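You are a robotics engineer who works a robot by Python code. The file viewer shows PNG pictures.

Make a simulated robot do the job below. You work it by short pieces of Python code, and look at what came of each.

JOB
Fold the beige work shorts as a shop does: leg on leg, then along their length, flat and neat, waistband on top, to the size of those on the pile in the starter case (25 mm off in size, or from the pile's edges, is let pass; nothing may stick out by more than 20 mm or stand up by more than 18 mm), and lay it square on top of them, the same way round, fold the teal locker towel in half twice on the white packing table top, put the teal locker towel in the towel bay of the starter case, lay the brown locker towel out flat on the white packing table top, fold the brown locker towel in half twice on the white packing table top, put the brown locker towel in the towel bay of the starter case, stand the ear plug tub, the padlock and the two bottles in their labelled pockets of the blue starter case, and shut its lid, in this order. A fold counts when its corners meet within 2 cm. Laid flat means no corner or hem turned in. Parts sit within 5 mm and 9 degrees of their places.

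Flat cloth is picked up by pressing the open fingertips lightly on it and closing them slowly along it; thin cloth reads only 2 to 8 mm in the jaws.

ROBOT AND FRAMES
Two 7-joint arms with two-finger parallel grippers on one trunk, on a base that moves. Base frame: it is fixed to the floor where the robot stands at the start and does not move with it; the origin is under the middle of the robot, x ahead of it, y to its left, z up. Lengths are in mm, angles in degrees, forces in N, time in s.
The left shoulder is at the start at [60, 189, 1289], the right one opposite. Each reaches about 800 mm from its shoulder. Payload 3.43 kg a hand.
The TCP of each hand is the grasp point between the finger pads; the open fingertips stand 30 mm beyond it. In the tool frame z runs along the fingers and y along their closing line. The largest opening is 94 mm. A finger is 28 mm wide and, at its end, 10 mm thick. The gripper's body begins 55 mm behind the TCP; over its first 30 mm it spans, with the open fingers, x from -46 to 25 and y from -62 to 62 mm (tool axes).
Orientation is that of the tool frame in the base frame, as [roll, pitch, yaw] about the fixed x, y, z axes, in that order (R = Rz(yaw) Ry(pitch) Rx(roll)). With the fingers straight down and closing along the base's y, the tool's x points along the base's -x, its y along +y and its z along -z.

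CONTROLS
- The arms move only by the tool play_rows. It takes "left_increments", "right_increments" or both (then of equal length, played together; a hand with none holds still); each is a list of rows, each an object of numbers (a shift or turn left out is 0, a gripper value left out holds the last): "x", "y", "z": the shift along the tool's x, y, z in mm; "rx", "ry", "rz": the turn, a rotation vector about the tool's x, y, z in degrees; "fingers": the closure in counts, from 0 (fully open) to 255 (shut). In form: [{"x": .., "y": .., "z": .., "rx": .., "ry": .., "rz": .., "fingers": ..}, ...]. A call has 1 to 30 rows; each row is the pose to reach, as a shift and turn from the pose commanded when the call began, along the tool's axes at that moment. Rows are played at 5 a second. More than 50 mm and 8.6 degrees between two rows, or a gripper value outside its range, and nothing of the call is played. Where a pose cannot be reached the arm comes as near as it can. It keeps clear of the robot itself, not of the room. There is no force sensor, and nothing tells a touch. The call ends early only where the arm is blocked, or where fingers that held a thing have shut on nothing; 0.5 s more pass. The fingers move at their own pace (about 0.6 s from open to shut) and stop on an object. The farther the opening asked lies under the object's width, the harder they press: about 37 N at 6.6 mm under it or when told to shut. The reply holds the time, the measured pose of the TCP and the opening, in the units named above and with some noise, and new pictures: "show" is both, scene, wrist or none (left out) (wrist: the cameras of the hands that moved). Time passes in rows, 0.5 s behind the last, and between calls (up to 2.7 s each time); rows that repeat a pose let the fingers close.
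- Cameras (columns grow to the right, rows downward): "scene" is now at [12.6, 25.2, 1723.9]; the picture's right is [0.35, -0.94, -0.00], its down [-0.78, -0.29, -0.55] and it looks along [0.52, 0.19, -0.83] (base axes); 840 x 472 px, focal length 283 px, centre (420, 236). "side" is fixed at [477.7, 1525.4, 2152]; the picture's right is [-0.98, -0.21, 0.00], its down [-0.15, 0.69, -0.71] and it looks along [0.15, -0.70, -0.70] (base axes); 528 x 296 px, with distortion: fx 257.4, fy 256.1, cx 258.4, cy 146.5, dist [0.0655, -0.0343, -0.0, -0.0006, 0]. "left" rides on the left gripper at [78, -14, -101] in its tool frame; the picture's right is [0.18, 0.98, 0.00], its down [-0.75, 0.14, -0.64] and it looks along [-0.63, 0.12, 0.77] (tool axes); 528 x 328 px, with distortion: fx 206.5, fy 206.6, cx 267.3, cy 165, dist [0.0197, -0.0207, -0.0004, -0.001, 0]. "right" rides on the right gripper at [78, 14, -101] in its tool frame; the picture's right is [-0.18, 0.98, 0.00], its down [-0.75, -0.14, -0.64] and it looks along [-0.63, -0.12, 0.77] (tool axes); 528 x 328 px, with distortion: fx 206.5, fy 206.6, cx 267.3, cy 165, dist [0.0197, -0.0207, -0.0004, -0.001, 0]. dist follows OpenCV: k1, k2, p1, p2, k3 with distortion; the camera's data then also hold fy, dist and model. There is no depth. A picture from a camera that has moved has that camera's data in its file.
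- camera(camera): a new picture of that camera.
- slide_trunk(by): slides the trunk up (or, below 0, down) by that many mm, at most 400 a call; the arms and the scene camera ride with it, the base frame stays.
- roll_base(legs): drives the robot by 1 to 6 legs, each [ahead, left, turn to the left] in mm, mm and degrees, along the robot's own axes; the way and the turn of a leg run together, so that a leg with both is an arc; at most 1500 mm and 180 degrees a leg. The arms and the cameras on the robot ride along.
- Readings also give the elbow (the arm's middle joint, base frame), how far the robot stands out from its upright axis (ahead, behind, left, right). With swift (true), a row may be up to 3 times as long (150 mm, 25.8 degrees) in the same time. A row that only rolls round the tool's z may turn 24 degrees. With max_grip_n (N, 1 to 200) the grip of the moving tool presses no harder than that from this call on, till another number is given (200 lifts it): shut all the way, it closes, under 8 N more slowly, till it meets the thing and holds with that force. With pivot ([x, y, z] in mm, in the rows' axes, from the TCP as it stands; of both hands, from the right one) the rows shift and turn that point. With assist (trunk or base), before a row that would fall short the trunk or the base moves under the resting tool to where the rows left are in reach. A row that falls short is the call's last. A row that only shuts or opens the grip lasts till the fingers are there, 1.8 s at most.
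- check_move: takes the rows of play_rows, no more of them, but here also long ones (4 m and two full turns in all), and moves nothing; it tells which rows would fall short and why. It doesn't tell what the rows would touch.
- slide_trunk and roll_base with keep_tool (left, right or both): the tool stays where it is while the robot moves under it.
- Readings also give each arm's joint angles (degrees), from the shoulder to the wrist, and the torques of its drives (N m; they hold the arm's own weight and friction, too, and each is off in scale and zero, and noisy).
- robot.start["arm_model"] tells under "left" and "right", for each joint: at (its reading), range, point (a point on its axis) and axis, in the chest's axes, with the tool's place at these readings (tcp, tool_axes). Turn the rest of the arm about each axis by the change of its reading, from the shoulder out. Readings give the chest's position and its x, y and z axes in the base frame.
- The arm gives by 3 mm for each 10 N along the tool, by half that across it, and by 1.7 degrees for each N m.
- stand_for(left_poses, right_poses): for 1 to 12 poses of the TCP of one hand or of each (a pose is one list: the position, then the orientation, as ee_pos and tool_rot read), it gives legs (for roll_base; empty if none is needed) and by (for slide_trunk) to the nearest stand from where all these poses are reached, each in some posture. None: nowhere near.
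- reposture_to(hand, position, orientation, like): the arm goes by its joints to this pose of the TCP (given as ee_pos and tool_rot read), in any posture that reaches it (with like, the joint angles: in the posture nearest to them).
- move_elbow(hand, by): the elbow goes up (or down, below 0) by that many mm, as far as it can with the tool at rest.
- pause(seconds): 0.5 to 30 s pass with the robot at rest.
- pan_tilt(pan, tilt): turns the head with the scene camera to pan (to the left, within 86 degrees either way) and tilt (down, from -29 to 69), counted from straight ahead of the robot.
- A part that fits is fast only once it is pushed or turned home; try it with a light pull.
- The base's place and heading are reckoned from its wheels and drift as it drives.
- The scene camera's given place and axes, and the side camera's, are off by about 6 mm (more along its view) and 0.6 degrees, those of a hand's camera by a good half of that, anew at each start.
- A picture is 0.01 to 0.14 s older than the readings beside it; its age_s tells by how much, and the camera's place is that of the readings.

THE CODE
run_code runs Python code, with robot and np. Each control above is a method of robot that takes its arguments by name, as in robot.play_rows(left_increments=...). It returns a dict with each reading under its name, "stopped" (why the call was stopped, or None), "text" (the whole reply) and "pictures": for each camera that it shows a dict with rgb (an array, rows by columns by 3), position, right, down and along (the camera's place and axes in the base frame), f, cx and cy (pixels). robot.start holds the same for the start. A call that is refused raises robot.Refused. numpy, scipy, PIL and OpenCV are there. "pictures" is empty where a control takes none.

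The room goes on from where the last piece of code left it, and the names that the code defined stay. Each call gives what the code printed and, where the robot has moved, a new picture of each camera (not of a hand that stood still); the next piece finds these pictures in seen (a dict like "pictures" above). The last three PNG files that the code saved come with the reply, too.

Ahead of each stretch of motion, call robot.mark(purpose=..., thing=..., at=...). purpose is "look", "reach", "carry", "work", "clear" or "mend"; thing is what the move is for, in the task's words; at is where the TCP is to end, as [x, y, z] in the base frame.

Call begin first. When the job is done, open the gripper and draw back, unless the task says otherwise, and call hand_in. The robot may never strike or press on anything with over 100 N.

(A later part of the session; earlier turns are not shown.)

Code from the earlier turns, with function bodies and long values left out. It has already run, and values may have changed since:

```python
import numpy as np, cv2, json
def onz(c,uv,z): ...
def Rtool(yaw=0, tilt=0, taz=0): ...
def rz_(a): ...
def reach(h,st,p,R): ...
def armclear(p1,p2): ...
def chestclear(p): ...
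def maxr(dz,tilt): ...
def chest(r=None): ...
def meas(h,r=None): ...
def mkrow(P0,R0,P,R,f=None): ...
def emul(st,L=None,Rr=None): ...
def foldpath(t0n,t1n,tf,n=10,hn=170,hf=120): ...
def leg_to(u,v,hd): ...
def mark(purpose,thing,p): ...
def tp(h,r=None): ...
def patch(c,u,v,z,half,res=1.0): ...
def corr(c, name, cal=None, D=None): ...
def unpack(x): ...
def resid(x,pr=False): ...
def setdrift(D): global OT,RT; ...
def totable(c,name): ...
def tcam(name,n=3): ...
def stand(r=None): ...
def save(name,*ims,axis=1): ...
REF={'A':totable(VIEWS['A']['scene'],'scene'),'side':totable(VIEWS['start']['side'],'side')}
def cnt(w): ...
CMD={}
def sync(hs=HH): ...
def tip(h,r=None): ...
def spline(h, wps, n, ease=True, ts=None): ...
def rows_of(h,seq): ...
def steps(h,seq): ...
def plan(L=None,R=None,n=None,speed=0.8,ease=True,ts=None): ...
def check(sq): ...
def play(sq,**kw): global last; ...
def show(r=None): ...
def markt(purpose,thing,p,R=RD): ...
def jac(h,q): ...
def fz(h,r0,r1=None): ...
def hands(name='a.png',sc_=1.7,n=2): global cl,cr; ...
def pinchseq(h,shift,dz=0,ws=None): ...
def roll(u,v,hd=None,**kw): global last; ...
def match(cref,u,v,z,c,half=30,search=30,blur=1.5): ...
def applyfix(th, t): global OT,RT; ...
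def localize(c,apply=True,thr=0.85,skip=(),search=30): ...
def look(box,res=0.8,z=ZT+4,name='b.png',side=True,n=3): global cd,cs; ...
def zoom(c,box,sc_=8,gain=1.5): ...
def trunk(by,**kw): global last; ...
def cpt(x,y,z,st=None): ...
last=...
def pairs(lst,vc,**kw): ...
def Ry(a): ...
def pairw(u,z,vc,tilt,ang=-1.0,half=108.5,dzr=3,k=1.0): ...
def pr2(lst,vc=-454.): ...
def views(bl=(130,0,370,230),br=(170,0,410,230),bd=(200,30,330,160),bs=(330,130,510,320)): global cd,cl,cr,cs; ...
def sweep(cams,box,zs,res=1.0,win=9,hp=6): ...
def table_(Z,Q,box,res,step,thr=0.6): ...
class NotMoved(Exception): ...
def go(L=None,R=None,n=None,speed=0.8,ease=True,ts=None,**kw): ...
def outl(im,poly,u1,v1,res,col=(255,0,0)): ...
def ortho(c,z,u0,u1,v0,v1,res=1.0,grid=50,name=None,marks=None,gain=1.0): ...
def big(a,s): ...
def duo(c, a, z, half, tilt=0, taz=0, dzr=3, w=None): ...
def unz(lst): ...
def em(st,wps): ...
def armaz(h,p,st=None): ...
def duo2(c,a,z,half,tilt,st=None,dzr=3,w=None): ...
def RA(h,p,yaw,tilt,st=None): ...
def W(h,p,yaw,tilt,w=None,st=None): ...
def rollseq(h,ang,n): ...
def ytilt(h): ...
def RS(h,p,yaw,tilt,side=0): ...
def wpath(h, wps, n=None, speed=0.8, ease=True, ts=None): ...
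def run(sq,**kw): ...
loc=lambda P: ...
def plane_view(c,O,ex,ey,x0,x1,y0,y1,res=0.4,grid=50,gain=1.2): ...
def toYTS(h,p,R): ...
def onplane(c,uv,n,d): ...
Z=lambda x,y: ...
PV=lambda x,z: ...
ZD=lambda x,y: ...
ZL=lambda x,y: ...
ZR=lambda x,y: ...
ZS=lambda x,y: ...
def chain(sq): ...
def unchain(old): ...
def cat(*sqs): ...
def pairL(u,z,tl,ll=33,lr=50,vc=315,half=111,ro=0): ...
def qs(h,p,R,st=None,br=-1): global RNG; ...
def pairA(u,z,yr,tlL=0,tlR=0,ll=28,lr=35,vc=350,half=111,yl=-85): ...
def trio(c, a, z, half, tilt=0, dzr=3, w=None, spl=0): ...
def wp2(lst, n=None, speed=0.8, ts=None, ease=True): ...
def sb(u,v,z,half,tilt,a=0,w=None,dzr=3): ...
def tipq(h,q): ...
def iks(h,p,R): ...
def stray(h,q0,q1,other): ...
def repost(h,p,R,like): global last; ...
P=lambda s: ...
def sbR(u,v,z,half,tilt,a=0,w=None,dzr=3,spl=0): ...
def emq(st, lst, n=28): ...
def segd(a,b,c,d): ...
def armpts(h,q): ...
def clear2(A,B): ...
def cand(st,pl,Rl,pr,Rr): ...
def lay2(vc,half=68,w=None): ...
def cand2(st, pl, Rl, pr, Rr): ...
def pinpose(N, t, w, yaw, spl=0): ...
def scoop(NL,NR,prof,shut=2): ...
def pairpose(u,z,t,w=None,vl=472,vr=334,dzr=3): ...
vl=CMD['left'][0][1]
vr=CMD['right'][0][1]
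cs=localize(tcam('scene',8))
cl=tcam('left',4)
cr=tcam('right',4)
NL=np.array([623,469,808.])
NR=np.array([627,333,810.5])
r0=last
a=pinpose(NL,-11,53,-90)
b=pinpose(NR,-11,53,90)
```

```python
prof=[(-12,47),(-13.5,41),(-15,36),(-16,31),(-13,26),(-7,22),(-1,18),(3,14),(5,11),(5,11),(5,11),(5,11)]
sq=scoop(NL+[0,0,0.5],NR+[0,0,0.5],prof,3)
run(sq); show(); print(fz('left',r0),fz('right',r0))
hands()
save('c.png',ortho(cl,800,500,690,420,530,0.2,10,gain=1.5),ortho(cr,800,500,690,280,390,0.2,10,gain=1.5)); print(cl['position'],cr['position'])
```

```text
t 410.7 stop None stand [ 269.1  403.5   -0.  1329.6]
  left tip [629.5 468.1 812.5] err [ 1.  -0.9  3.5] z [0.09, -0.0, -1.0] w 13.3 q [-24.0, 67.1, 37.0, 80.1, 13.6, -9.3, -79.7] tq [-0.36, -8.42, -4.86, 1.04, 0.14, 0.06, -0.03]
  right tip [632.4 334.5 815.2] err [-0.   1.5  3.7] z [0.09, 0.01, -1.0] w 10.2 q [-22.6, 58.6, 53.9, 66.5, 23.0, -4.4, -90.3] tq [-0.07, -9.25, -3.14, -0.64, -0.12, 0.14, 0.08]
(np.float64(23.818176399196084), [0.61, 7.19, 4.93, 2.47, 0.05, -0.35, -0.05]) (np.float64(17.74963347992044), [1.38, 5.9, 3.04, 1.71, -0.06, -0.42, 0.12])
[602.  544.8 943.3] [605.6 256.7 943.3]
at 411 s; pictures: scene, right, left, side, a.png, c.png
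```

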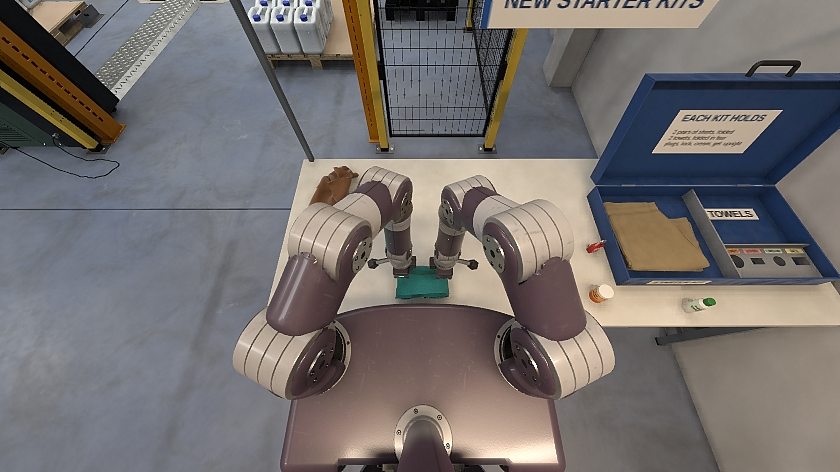

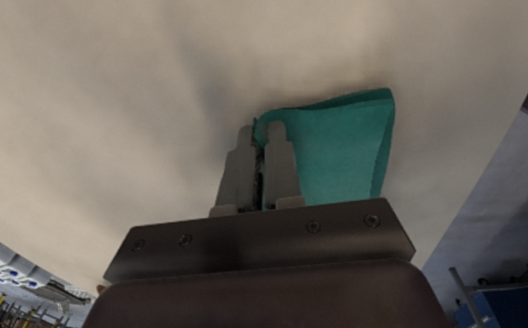

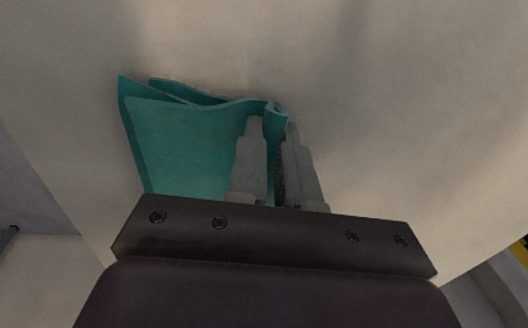

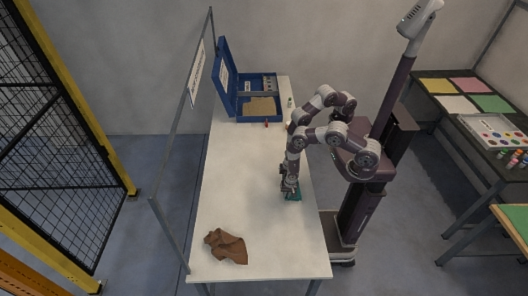

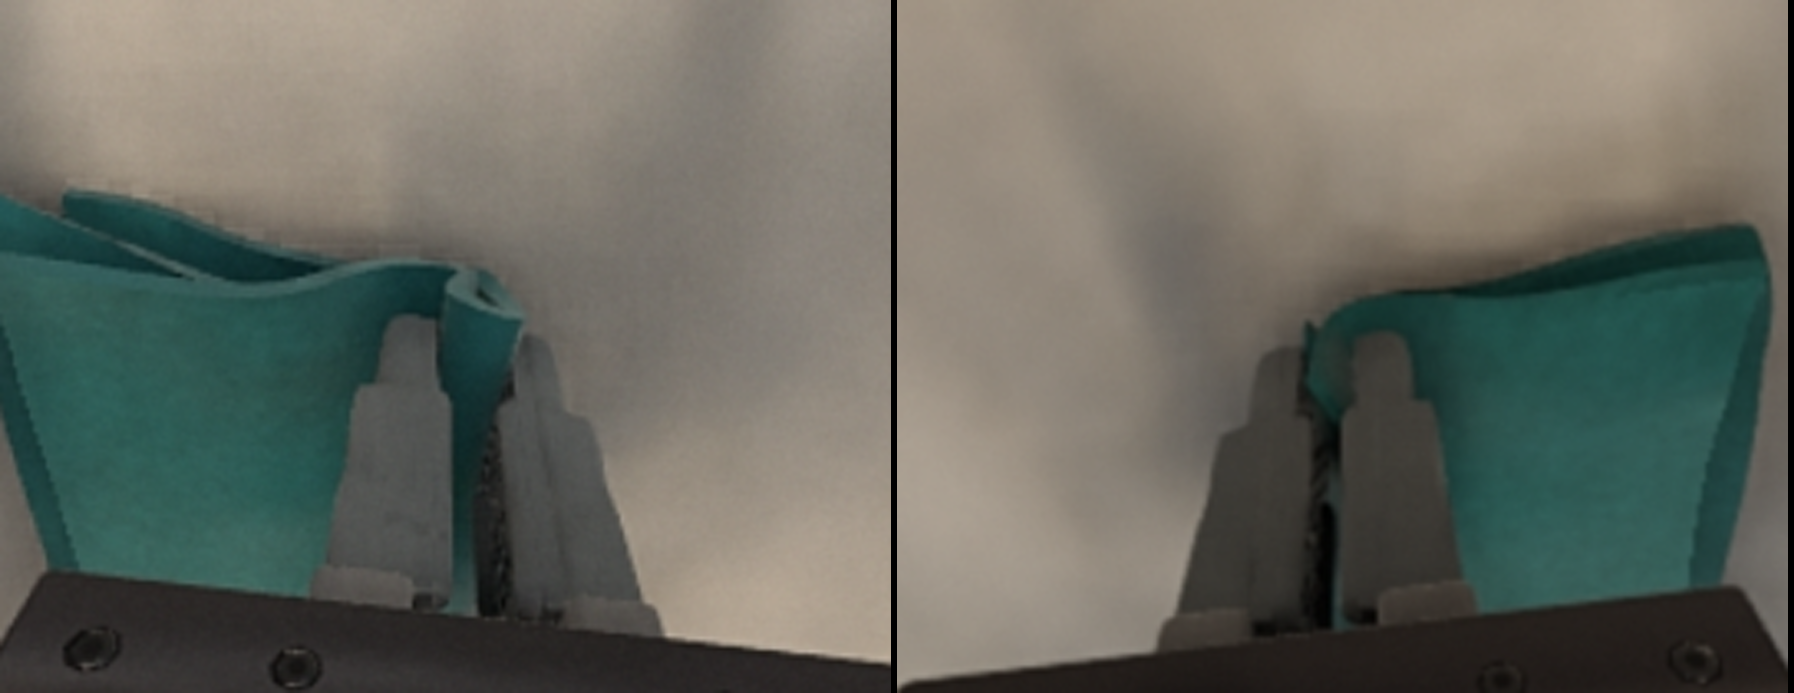

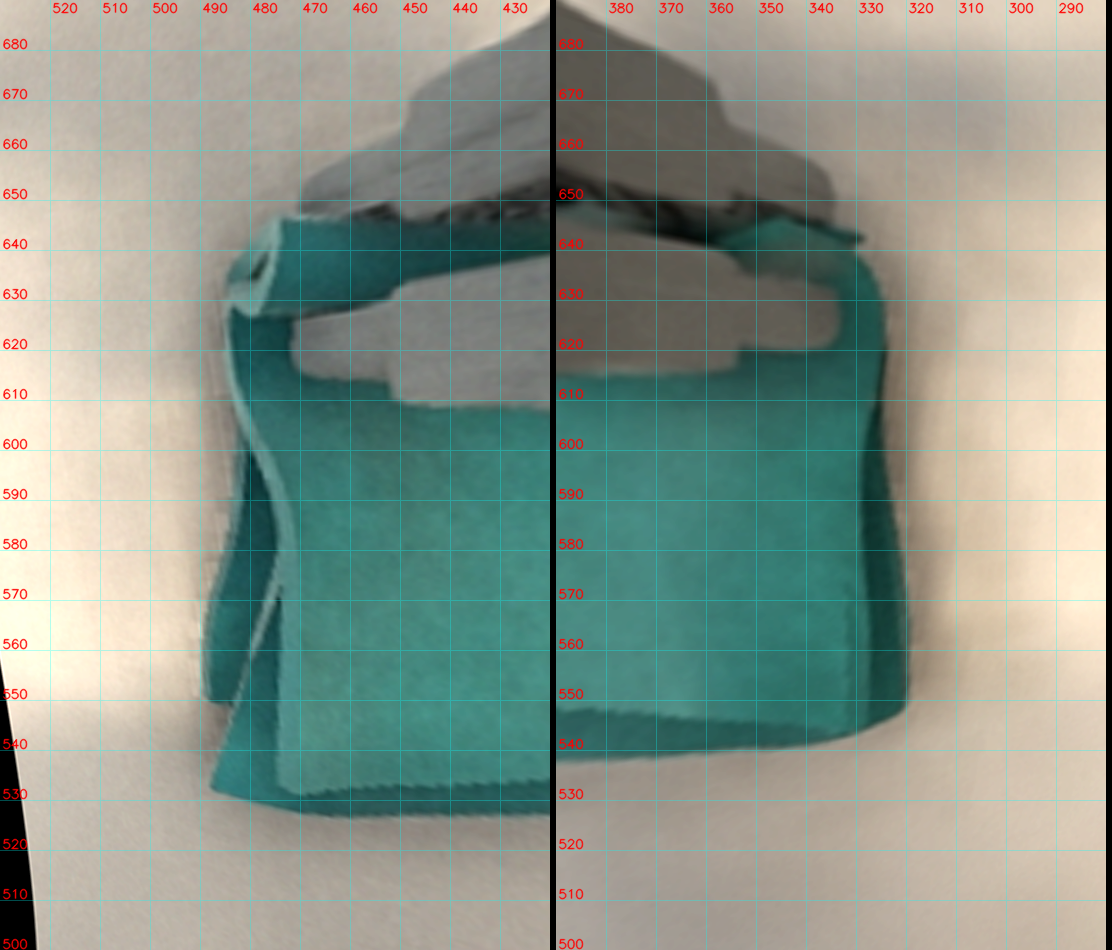

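```python
dL=CMD['left'][0]-CMD['right'][0]; print(dL)
def pp(u,v,z,t,w=None,d=None):
    d=dL if d is None else d
    c=np.array([u,v,z],float); return (c+[d[0]/2,d[1]/2,0],Ry(-t)@Rtool(-90),w),(c+[-d[0]/2,-d[1]/2,3],Ry(-t)@Rtool(90),w)
for st in [(385,-690,0,1329),(400,-690,0,1329),(400,-660,-8,1329)]:
    print(st)
    for a in [(740,-805,960,0),(745,-805,900,-6),(800,-805,870,-10),(850,-805,820,-12)]:
        w=pp(*a); print('  ',a,cand(st,w[0][0],w[0][1],w[1][0],w[1][1]))
markt('carry','teal locker towel',pp(850,-805,820,-10)[0][0],Rtool(-90))
go(*unz([pp(630,401,835,4),pp(622,401,890,0),pp(635,401,1010,0)]),speed=0.6)
show()
views(bl=(130,0,400,230),br=(170,0,410,230),bd=(240,120,350,230))
```

```text
[ -4.  136.   -2.5]
(385, -690, 0, 1329)
   (740, -805, 960, 0) ([-39.0, 41.0, 39.0, 83.0, -0.0, 17.0, -51.0], [-1.0, 26.0, 55.0, 92.0, 0.0, 7.0, -89.0], np.int64(136))
   (745, -805, 900, -6) ([-36.0, 58.0, 30.0, 76.0, 10.0, 21.0, -64.0], [-1.0, 41.0, 55.0, 77.0, 0.0, 14.0, -89.0], np.int64(136))
   (800, -805, 870, -10) ([-31.0, 70.0, 31.0, 50.0, 8.0, 38.0, -66.0], [-1.0, 58.0, 42.0, 63.0, 0.0, 28.0, -89.0], np.int64(136))
   (850, -805, 820, -12) ([-27.0, 102.0, 4.0, 30.0, 7.0, 55.0, -67.0], [-1.0, 79.0, 35.0, 35.0, 0.0, 43.0, -89.0], np.int64(136))
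(400, -690, 0, 1329)
   (740, -805, 960, 0) ([-40.0, 41.0, 38.0, 87.0, -0.0, 14.0, -50.0], [-1.0, 26.0, 54.0, 96.0, 0.0, 4.0, -89.0], np.int64(136))
   (745, -805, 900, -6) ([-37.0, 55.0, 34.0, 77.0, 11.0, 19.0, -63.0], [-1.0, 41.0, 54.0, 82.0, 1.0, 10.0, -90.0], np.int64(136))
   (800, -805, 870, -10) ([-32.0, 67.0, 34.0, 52.0, 9.0, 36.0, -66.0], [-1.0, 55.0, 46.0, 64.0, 0.0, 25.0, -89.0], np.int64(136))
   (850, -805, 820, -12) ([-28.0, 93.0, 19.0, 26.0, 7.0, 53.0, -67.0], [-1.0, 76.0, 36.0, 41.0, 0.0, 39.0, -89.0], np.int64(136))
(400, -660, -8, 1329)
   (740, -805, 960, 0) ([-37.0, 41.0, 37.0, 89.0, -0.0, 13.0, -45.0], [-5.0, 26.0, 57.0, 88.0, 0.0, 10.0, -93.0], np.int64(136))
   (745, -805, 900, -6) ([-34.0, 55.0, 33.0, 79.0, 14.0, 17.0, -61.0], [-5.0, 41.0, 57.0, 72.0, -1.0, 17.0, -92.0], np.int64(136))
   (800, -805, 870, -10) ([-28.0, 67.0, 31.0, 59.0, 11.0, 32.0, -64.0], [-6.0, 58.0, 45.0, 56.0, -1.0, 31.0, -92.0], np.int64(136))
   (850, -805, 820, -12) ([-24.0, 90.0, 16.0, 38.0, 9.0, 46.0, -65.0], [-6.0, 82.0, 34.0, 30.0, -1.0, 47.0, -92.0], np.int64(136))
t 413.1 stop None stand [ 269.1  403.5   -0.  1330.1]
  left tip [ 632.2  468.9 1011. ] err [-0.8 -0.1  1. ] z [0.0, -0.01, -1.0] w 11.9 q [-22.0, 30.9, 33.0, 104.7, 1.0, 11.0, -69.1] tq [0.56, -10.22, -9.26, -1.08, -0.08, 0.28, 0.09]
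  right tip [ 636.3  333.7 1013.7] err [-0.7  0.7  0.7] z [0.0, 0.01, -1.0] w 9.2 q [-21.0, 47.2, 2.8, 122.8, 1.3, 6.7, -70.2] tq [0.13, -11.57, -5.02, -1.22, -0.19, 0.52, -0.09]
at 414 s; pictures: scene, right, left, side, a.png, b.png
```

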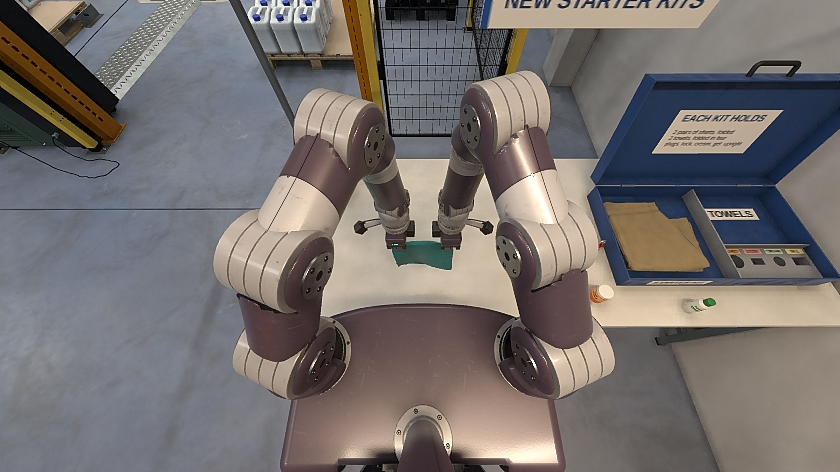

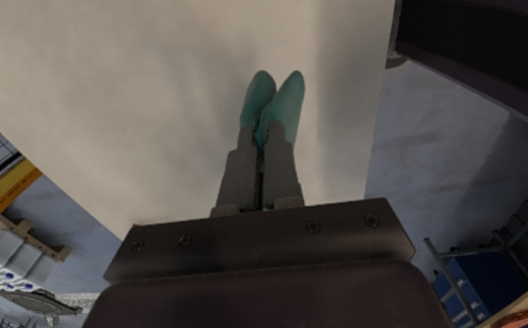

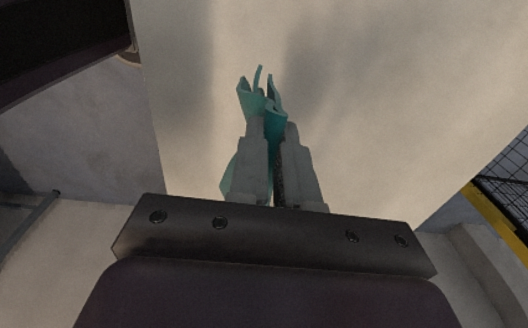

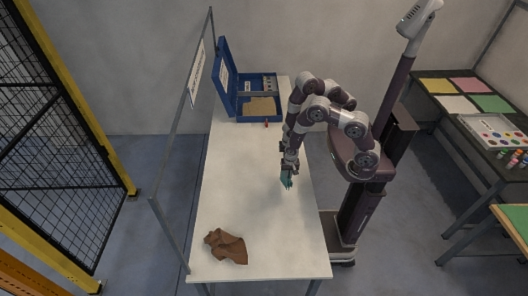

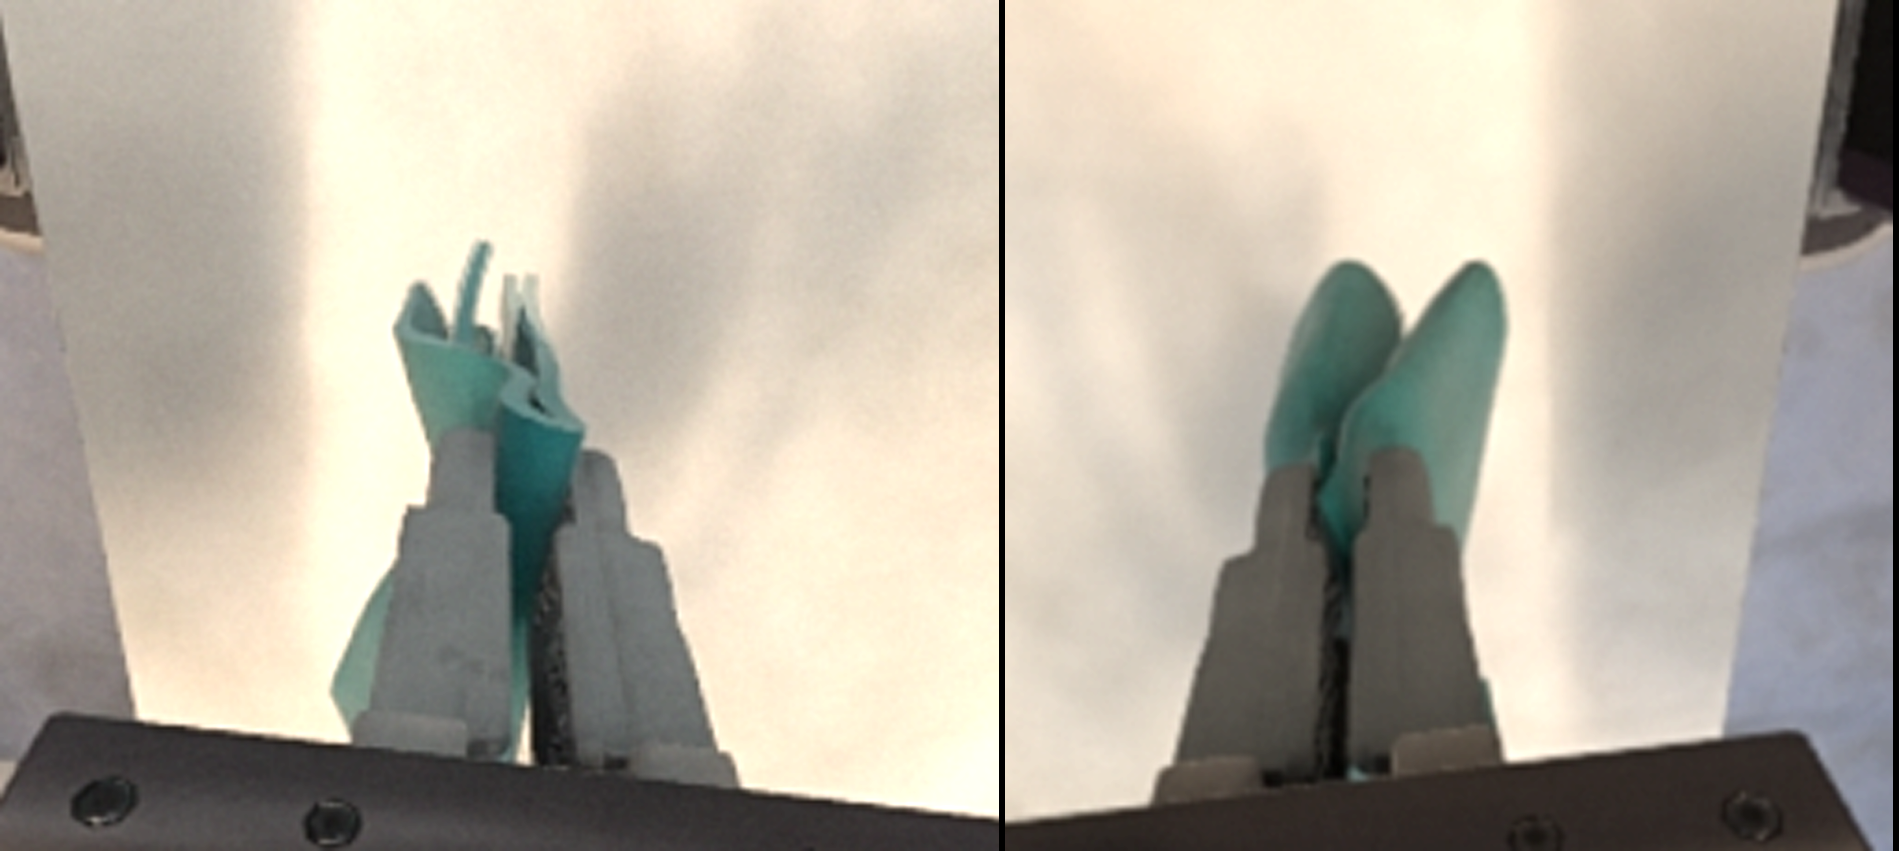

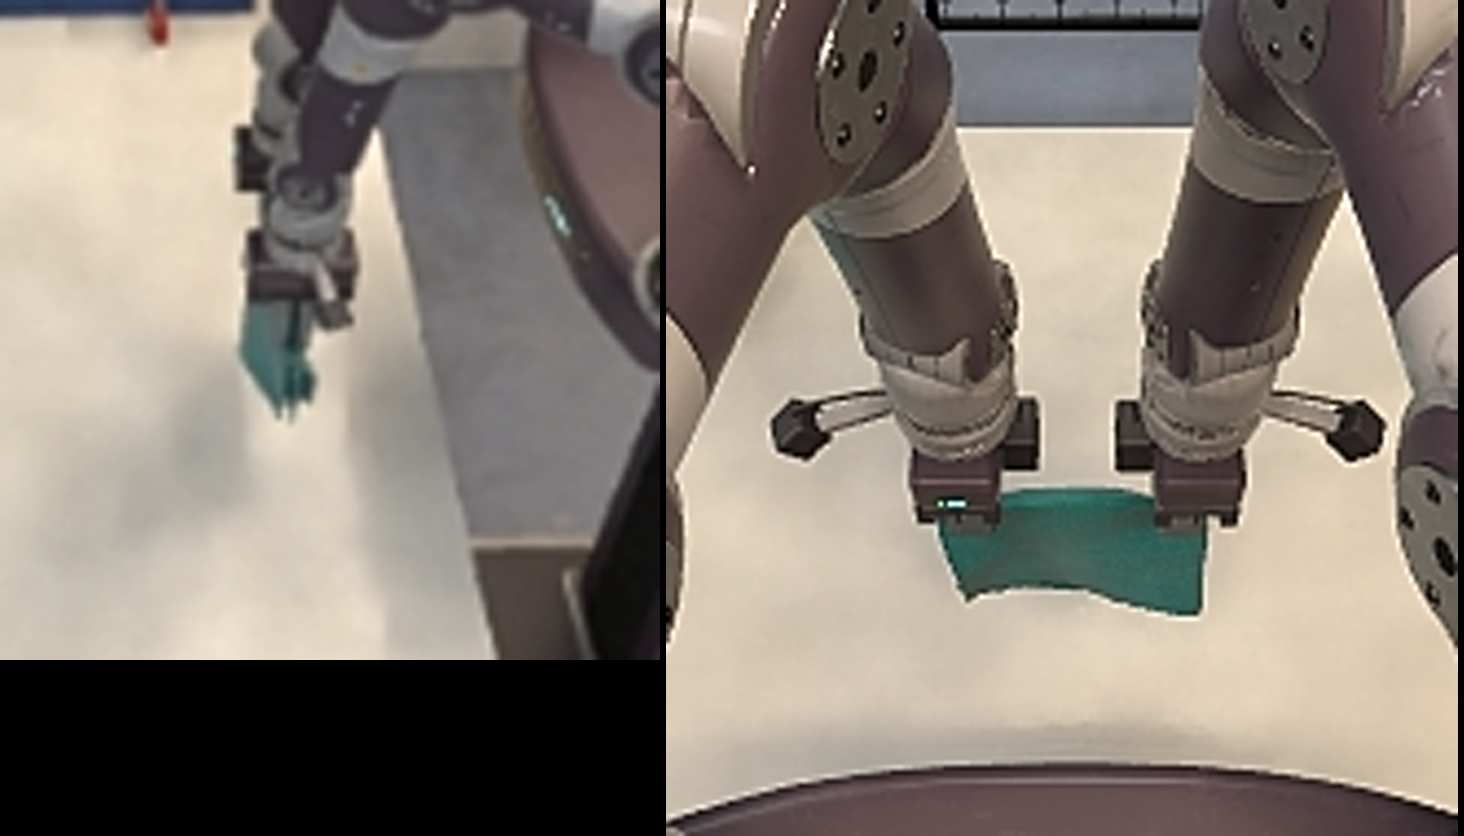

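```python
cs=tcam('scene',4)
save('a.png',zoom(cs,(600,300,840,472),5,1.5))
for uv in [(657,343),(662,333),(760,328),(680,355),(740,460)]: print(uv,onz(cs,np.array(uv,float),0).round())
cd=tcam('side',4)
save('b.png',zoom(cd,(290,60,420,280),4,1.8))
```

```text
(657, 343) [ 491. -979.    0.]
(662, 333) [  547. -1030.    -0.]
(760, 328) [  577. -1627.     0.]
(680, 355) [  427. -1086.     0.]
(740, 460) [  -53. -1180.    -0.]
at 414 s; pictures: a.png, b.png
```

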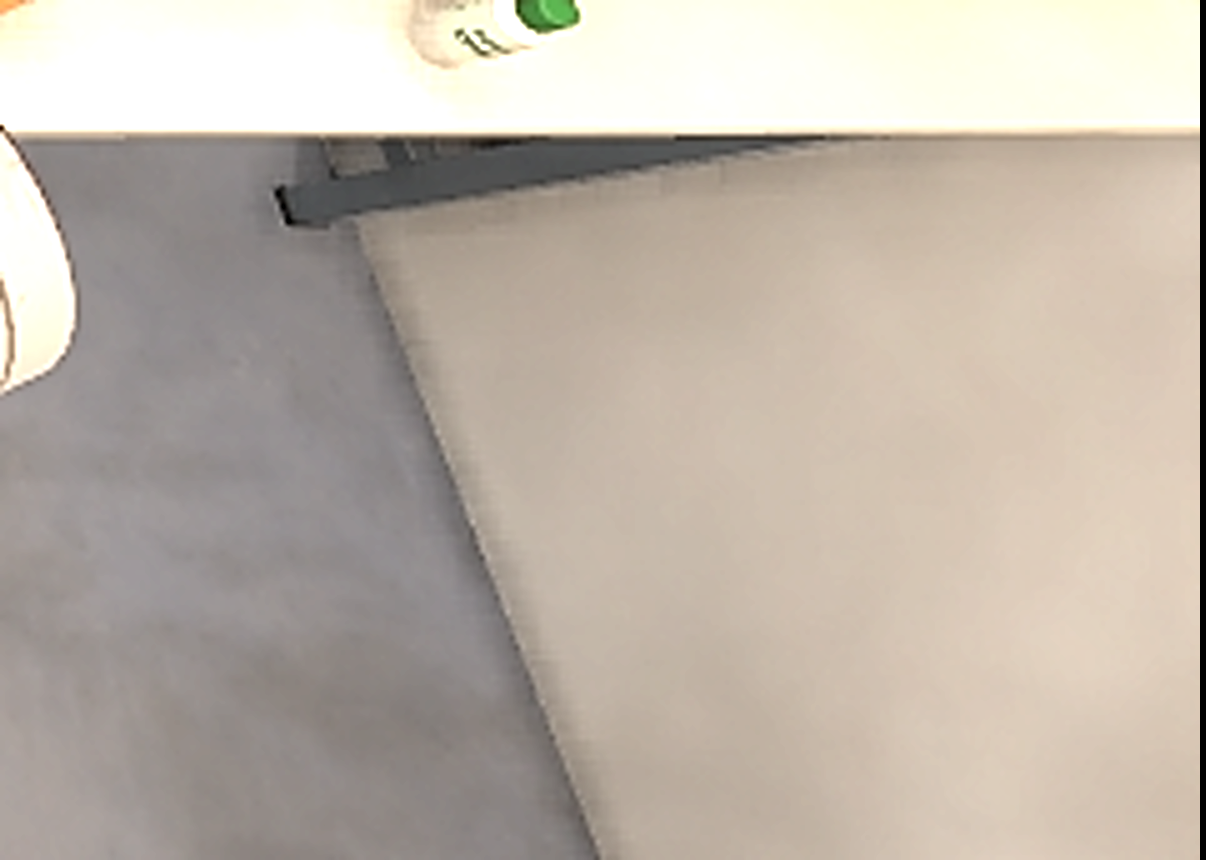

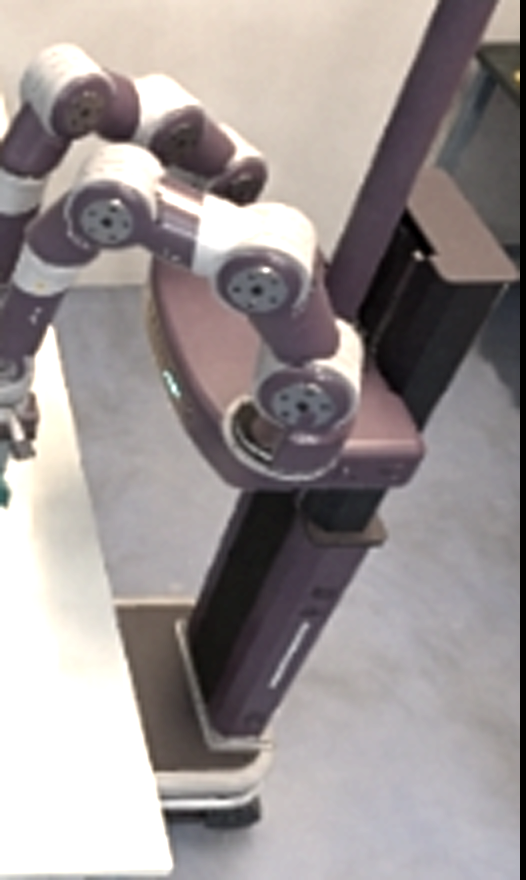

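```python
roll(396,-668,0)
print(last['text'][-60:])
cs=localize(tcam('scene',4),search=45); sync(); show()
save('a.png',ortho(cs,850,560,1000,-1000,-620,0.5,50,gain=1.3),ortho(cs,804,560,1000,-1000,-620,0.5,50,gain=1.3))
```

```text
-0.0007], [0.0015, 0.001, 1.0]]
head pan, tilt: [-0.1, 62.1]
fix deg 0.06 [-2.3 12.8] [('towR 0.97', [-0.5, 1.1]), ('tabBL 0.88', [0.2, 0.6]), ('shNL 0.95', [0.3, -30.5])]
t 419.9 stop None stand [ 390.9 -670.4   -0.6 1330.1]
  left tip [ 757.7 -607.3 1010.5] err [0. 0. 0.] z [0.0, -0.0, -1.0] w 11.9 q [-22.2, 31.0, 33.0, 104.6, 0.0, 11.2, -67.8] tq [0.37, -10.85, -9.13, -0.91, -0.03, 0.24, 0.0]
  right tip [ 760.7 -742.5 1013.7] err [0. 0. 0.] z [0.0, 0.0, -1.0] w 9.2 q [-20.9, 47.2, 2.8, 122.9, 1.1, 6.7, -70.1] tq [-0.12, -11.72, -4.96, -1.62, -0.16, 0.41, 0.03]
at 420 s; pictures: scene, right, left, side, a.png
```

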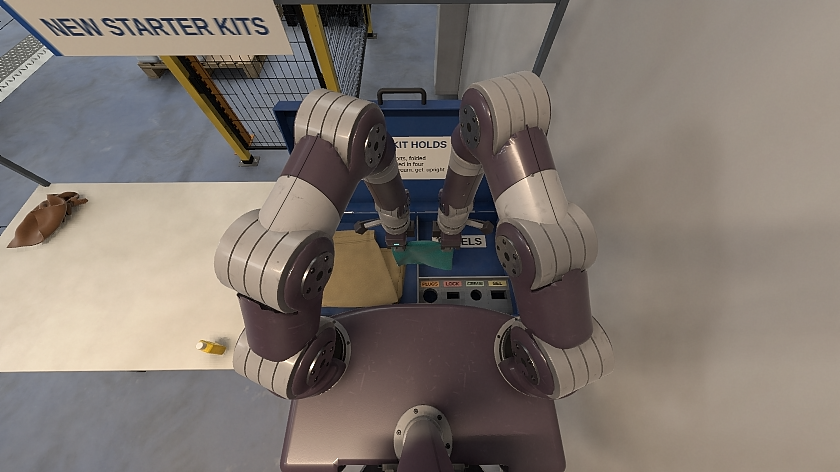

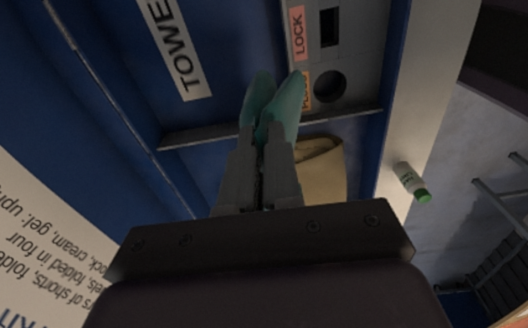

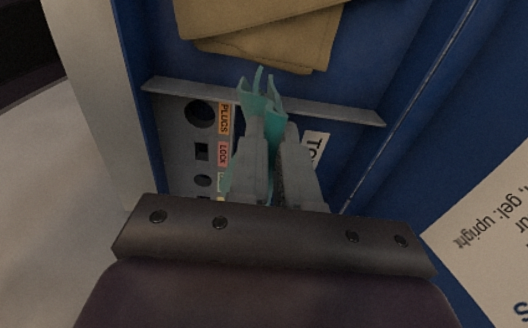

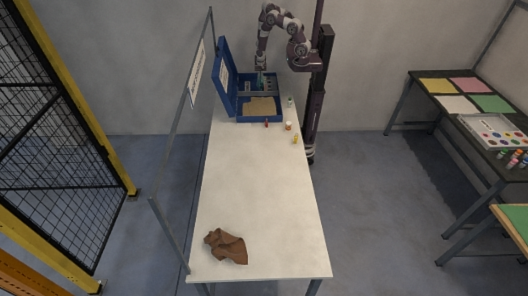

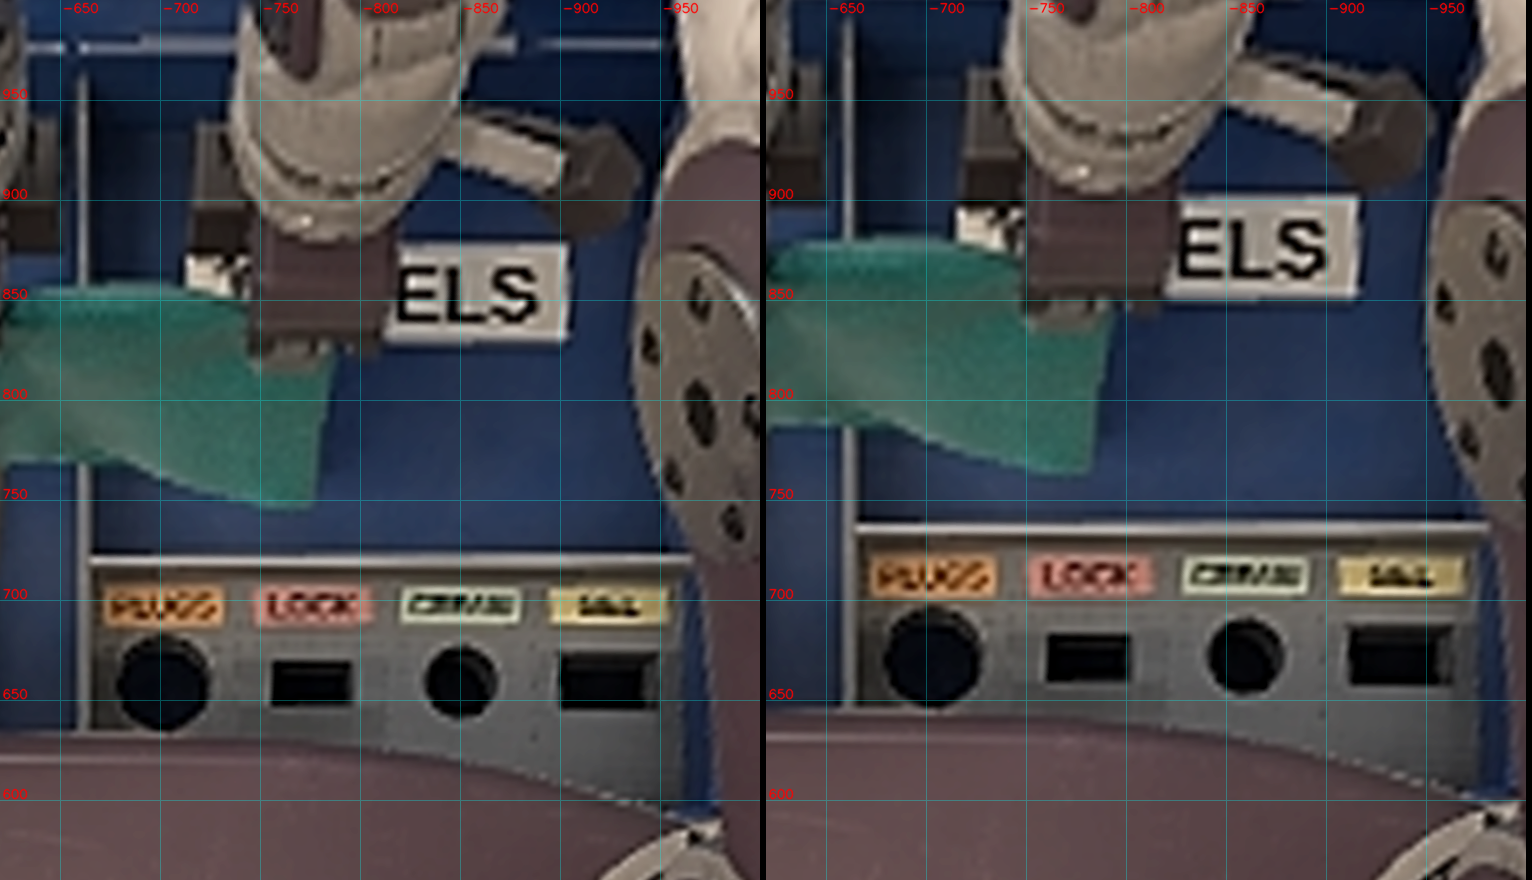

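```python
REF['P1']=cs; REF['P1l']=tcam('left',3); REF['P1r']=tcam('right',3)
vb=-808
pathA=[(735,-750,1000,0),(702,vb+8,972,-2),(698,vb,944,-4)]
pathB=[(745,vb,922,-6),(790,vb,882,-8),(825,vb,846,-10),(848,vb,818,-10)]
for a in pathA+pathB:
    w=pp(*a); print('  ',a,cand(stand(),w[0][0],w[0][1],w[1][0],w[1][1]))
sqA=plan(*unz([pp(*a) for a in pathA]),speed=0.6); old=chain(sqA); sqB=plan(*unz([pp(*a) for a in pathB]),speed=0.45); unchain(old)
print(len(sqA['left']),len(sqB['left']),check(cat(sqA,sqB)))
run(sqA); show()
views(bl=(130,0,400,230),br=(170,0,410,230),bd=(230,50,310,130),bs=(400,190,560,330))
```

```text
(735, -750, 1000, 0) ([-35.0, 35.0, 33.0, 99.0, -0.0, 13.0, -55.0], [-9.0, 47.0, 6.0, 128.0, -0.0, -1.0, -82.0], np.int64(136))
   (702, -800, 972, -2) ([-44.0, 41.0, 33.0, 94.0, 6.0, 14.0, -51.0], [1.0, 49.0, 11.0, 129.0, 0.0, -8.0, -92.0], np.int64(136))
   (698, -808, 944, -4) ([-44.0, 47.0, 33.0, 89.0, 11.0, 15.0, -56.0], [3.0, 55.0, 11.0, 125.0, 2.0, -8.0, -95.0], np.int64(136))
   (745, -808, 922, -6) ([-39.0, 55.0, 29.0, 77.0, 10.0, 23.0, -60.0], [2.0, 64.0, 3.0, 116.0, -5.0, 3.0, -88.0], np.int64(136))
   (790, -808, 882, -8) ([-34.0, 67.0, 29.0, 58.0, 8.0, 33.0, -62.0], [2.0, 73.0, 3.0, 98.0, -1.0, 14.0, -91.0], np.int64(136))
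   (825, -808, 846, -10) ([-31.0, 82.0, 25.0, 37.0, 7.0, 45.0, -64.0], [2.0, 82.0, 3.0, 80.0, -1.0, 25.0, -91.0], np.int64(136))
   (848, -808, 818, -10) ([-30.0, 99.0, 9.0, 29.0, 6.0, 52.0, -64.0], [2.0, 90.0, 0.0, 69.0, -1.0, 30.0, -91.0], np.int64(136))
9 12 every row is in reach
t 423.1 stop None stand [ 390.9 -670.3   -0.6 1330.4]
  left tip [ 696.5 -741.   944.1] err [ 0.5 -1.   0.1] z [-0.07, 0.01, -1.0] w 11.9 q [-44.8, 46.4, 32.2, 89.8, 10.1, 14.7, -54.6] tq [-0.79, -12.84, -10.21, -0.93, -0.05, 0.09, 0.14]
  right tip [ 700.3 -876.2  946.9] err [ 0.3 -0.2 -0.1] z [-0.07, 0.0, -1.0] w 9.2 q [3.3, 52.8, 15.0, 124.0, 0.8, -8.1, -94.8] tq [-0.5, -10.78, -4.42, -0.56, -0.15, 0.42, 0.06]
at 423 s; pictures: scene, right, left, side, a.png, b.png
```

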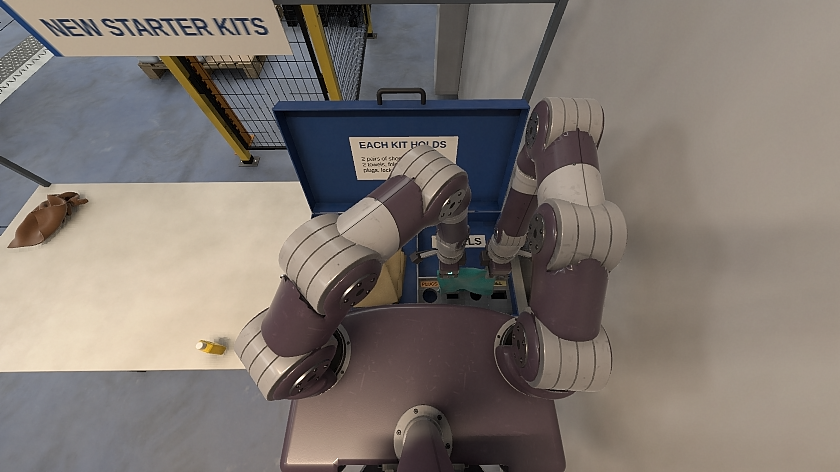

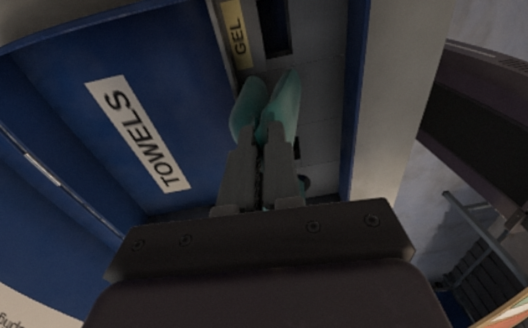

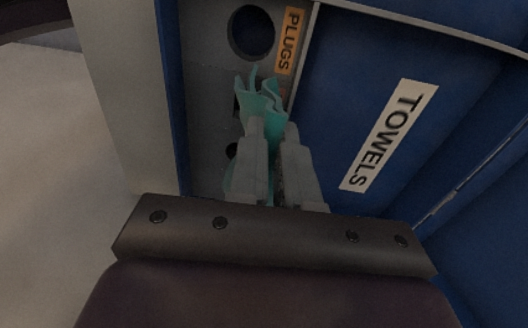

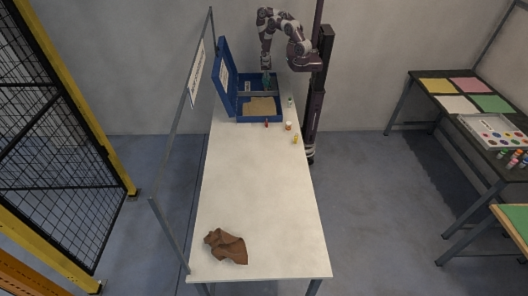

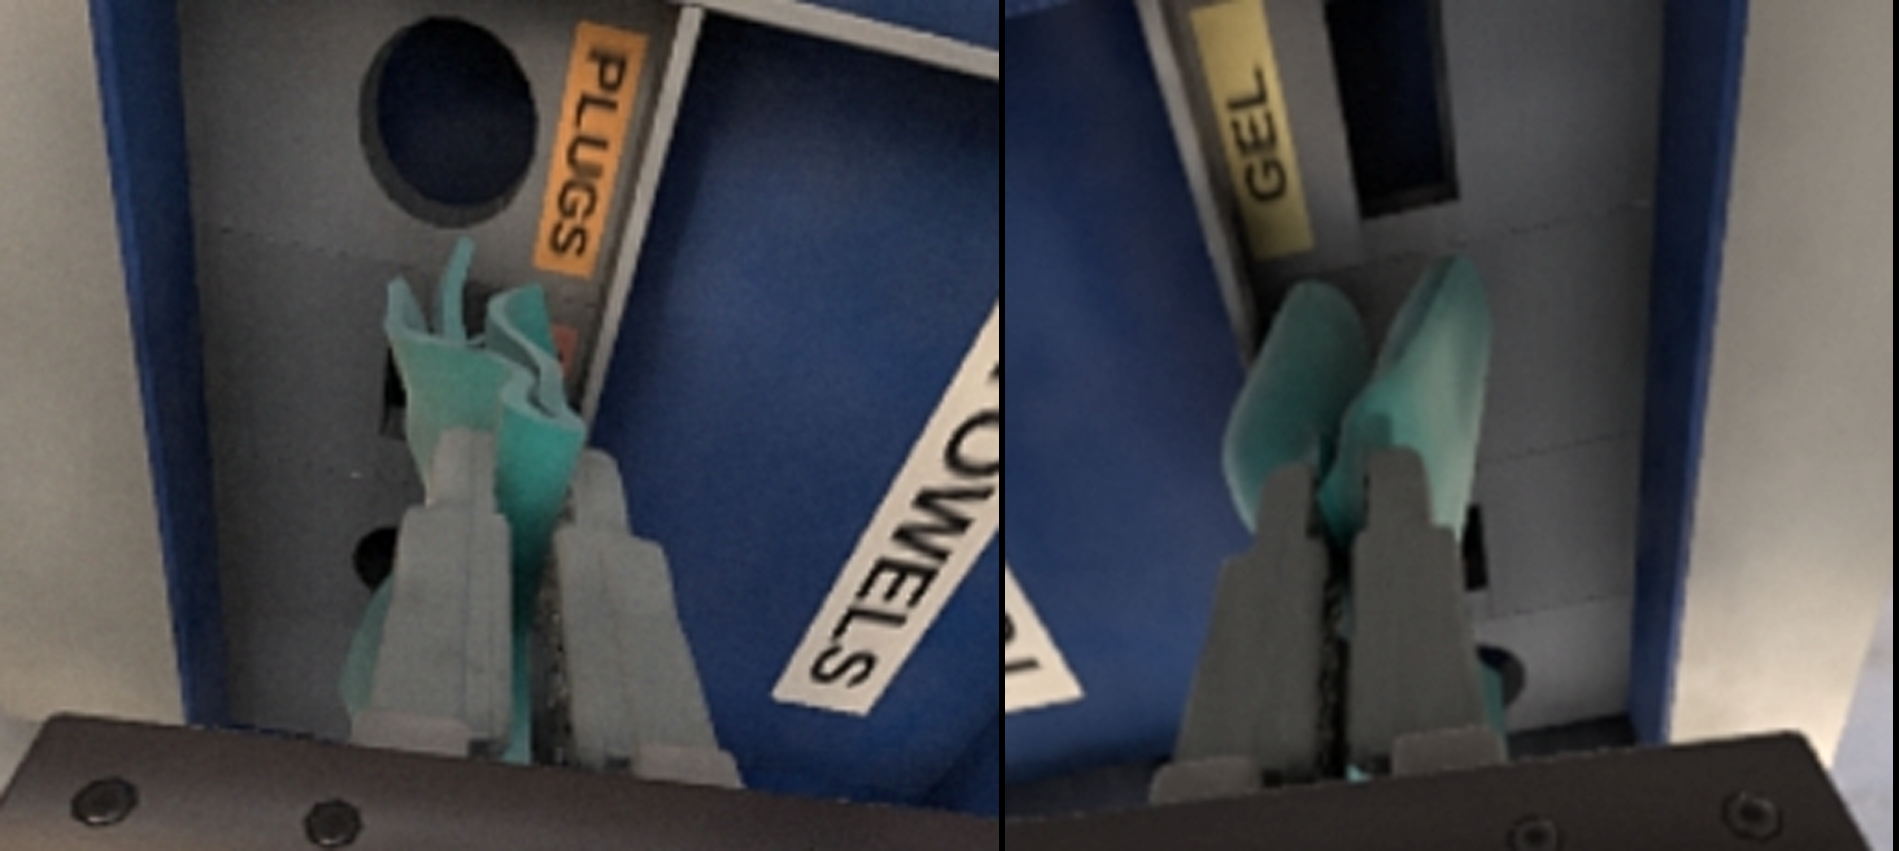

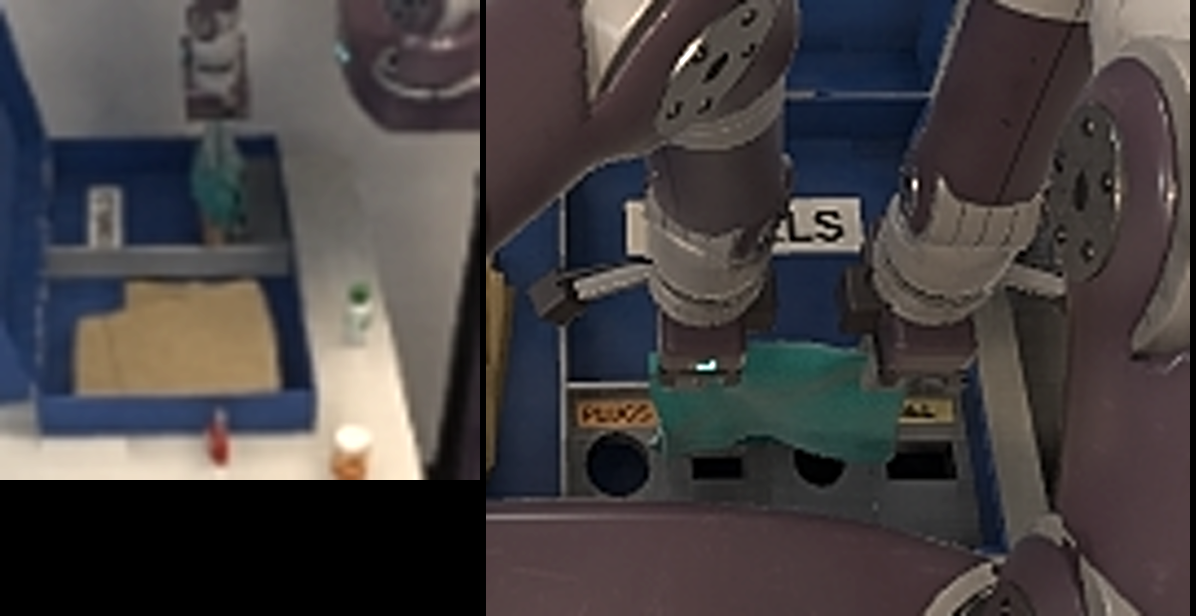

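```python
REF['P2']=cs; REF['P2l']=cl; REF['P2r']=cr
pathB=[(712,vb,952,-5),(750,vb,935,-7),(792,vb,892,-9),(828,vb,850,-10),(850,vb,819,-10)]
go(*unz([pp(*a) for a in pathB]),speed=0.42); show()
views(bl=(130,0,400,230),br=(170,0,410,230),bd=(230,50,310,130),bs=(400,190,560,330))
```

```text
t 426.9 stop None stand [ 390.9 -670.3   -0.6 1330.5]
  left tip [ 849.  -740.3  818.7] err [ 1.  -0.3 -0.3] z [-0.17, 0.0, -0.99] w 11.9 q [-30.3, 98.8, 5.7, 34.6, 6.5, 49.6, -63.7] tq [0.46, -15.32, -10.86, -2.67, -0.16, -0.02, 0.02]
  right tip [ 852.2 -875.9  822.9] err [0.2 0.1 0.9] z [-0.18, 0.0, -0.98] w 9.2 q [1.6, 90.0, -1.0, 71.3, -0.7, 29.7, -91.6] tq [0.09, -14.11, -6.48, -3.01, -0.23, 0.22, -0.02]
at 427 s; pictures: scene, right, left, side, a.png, b.png
```

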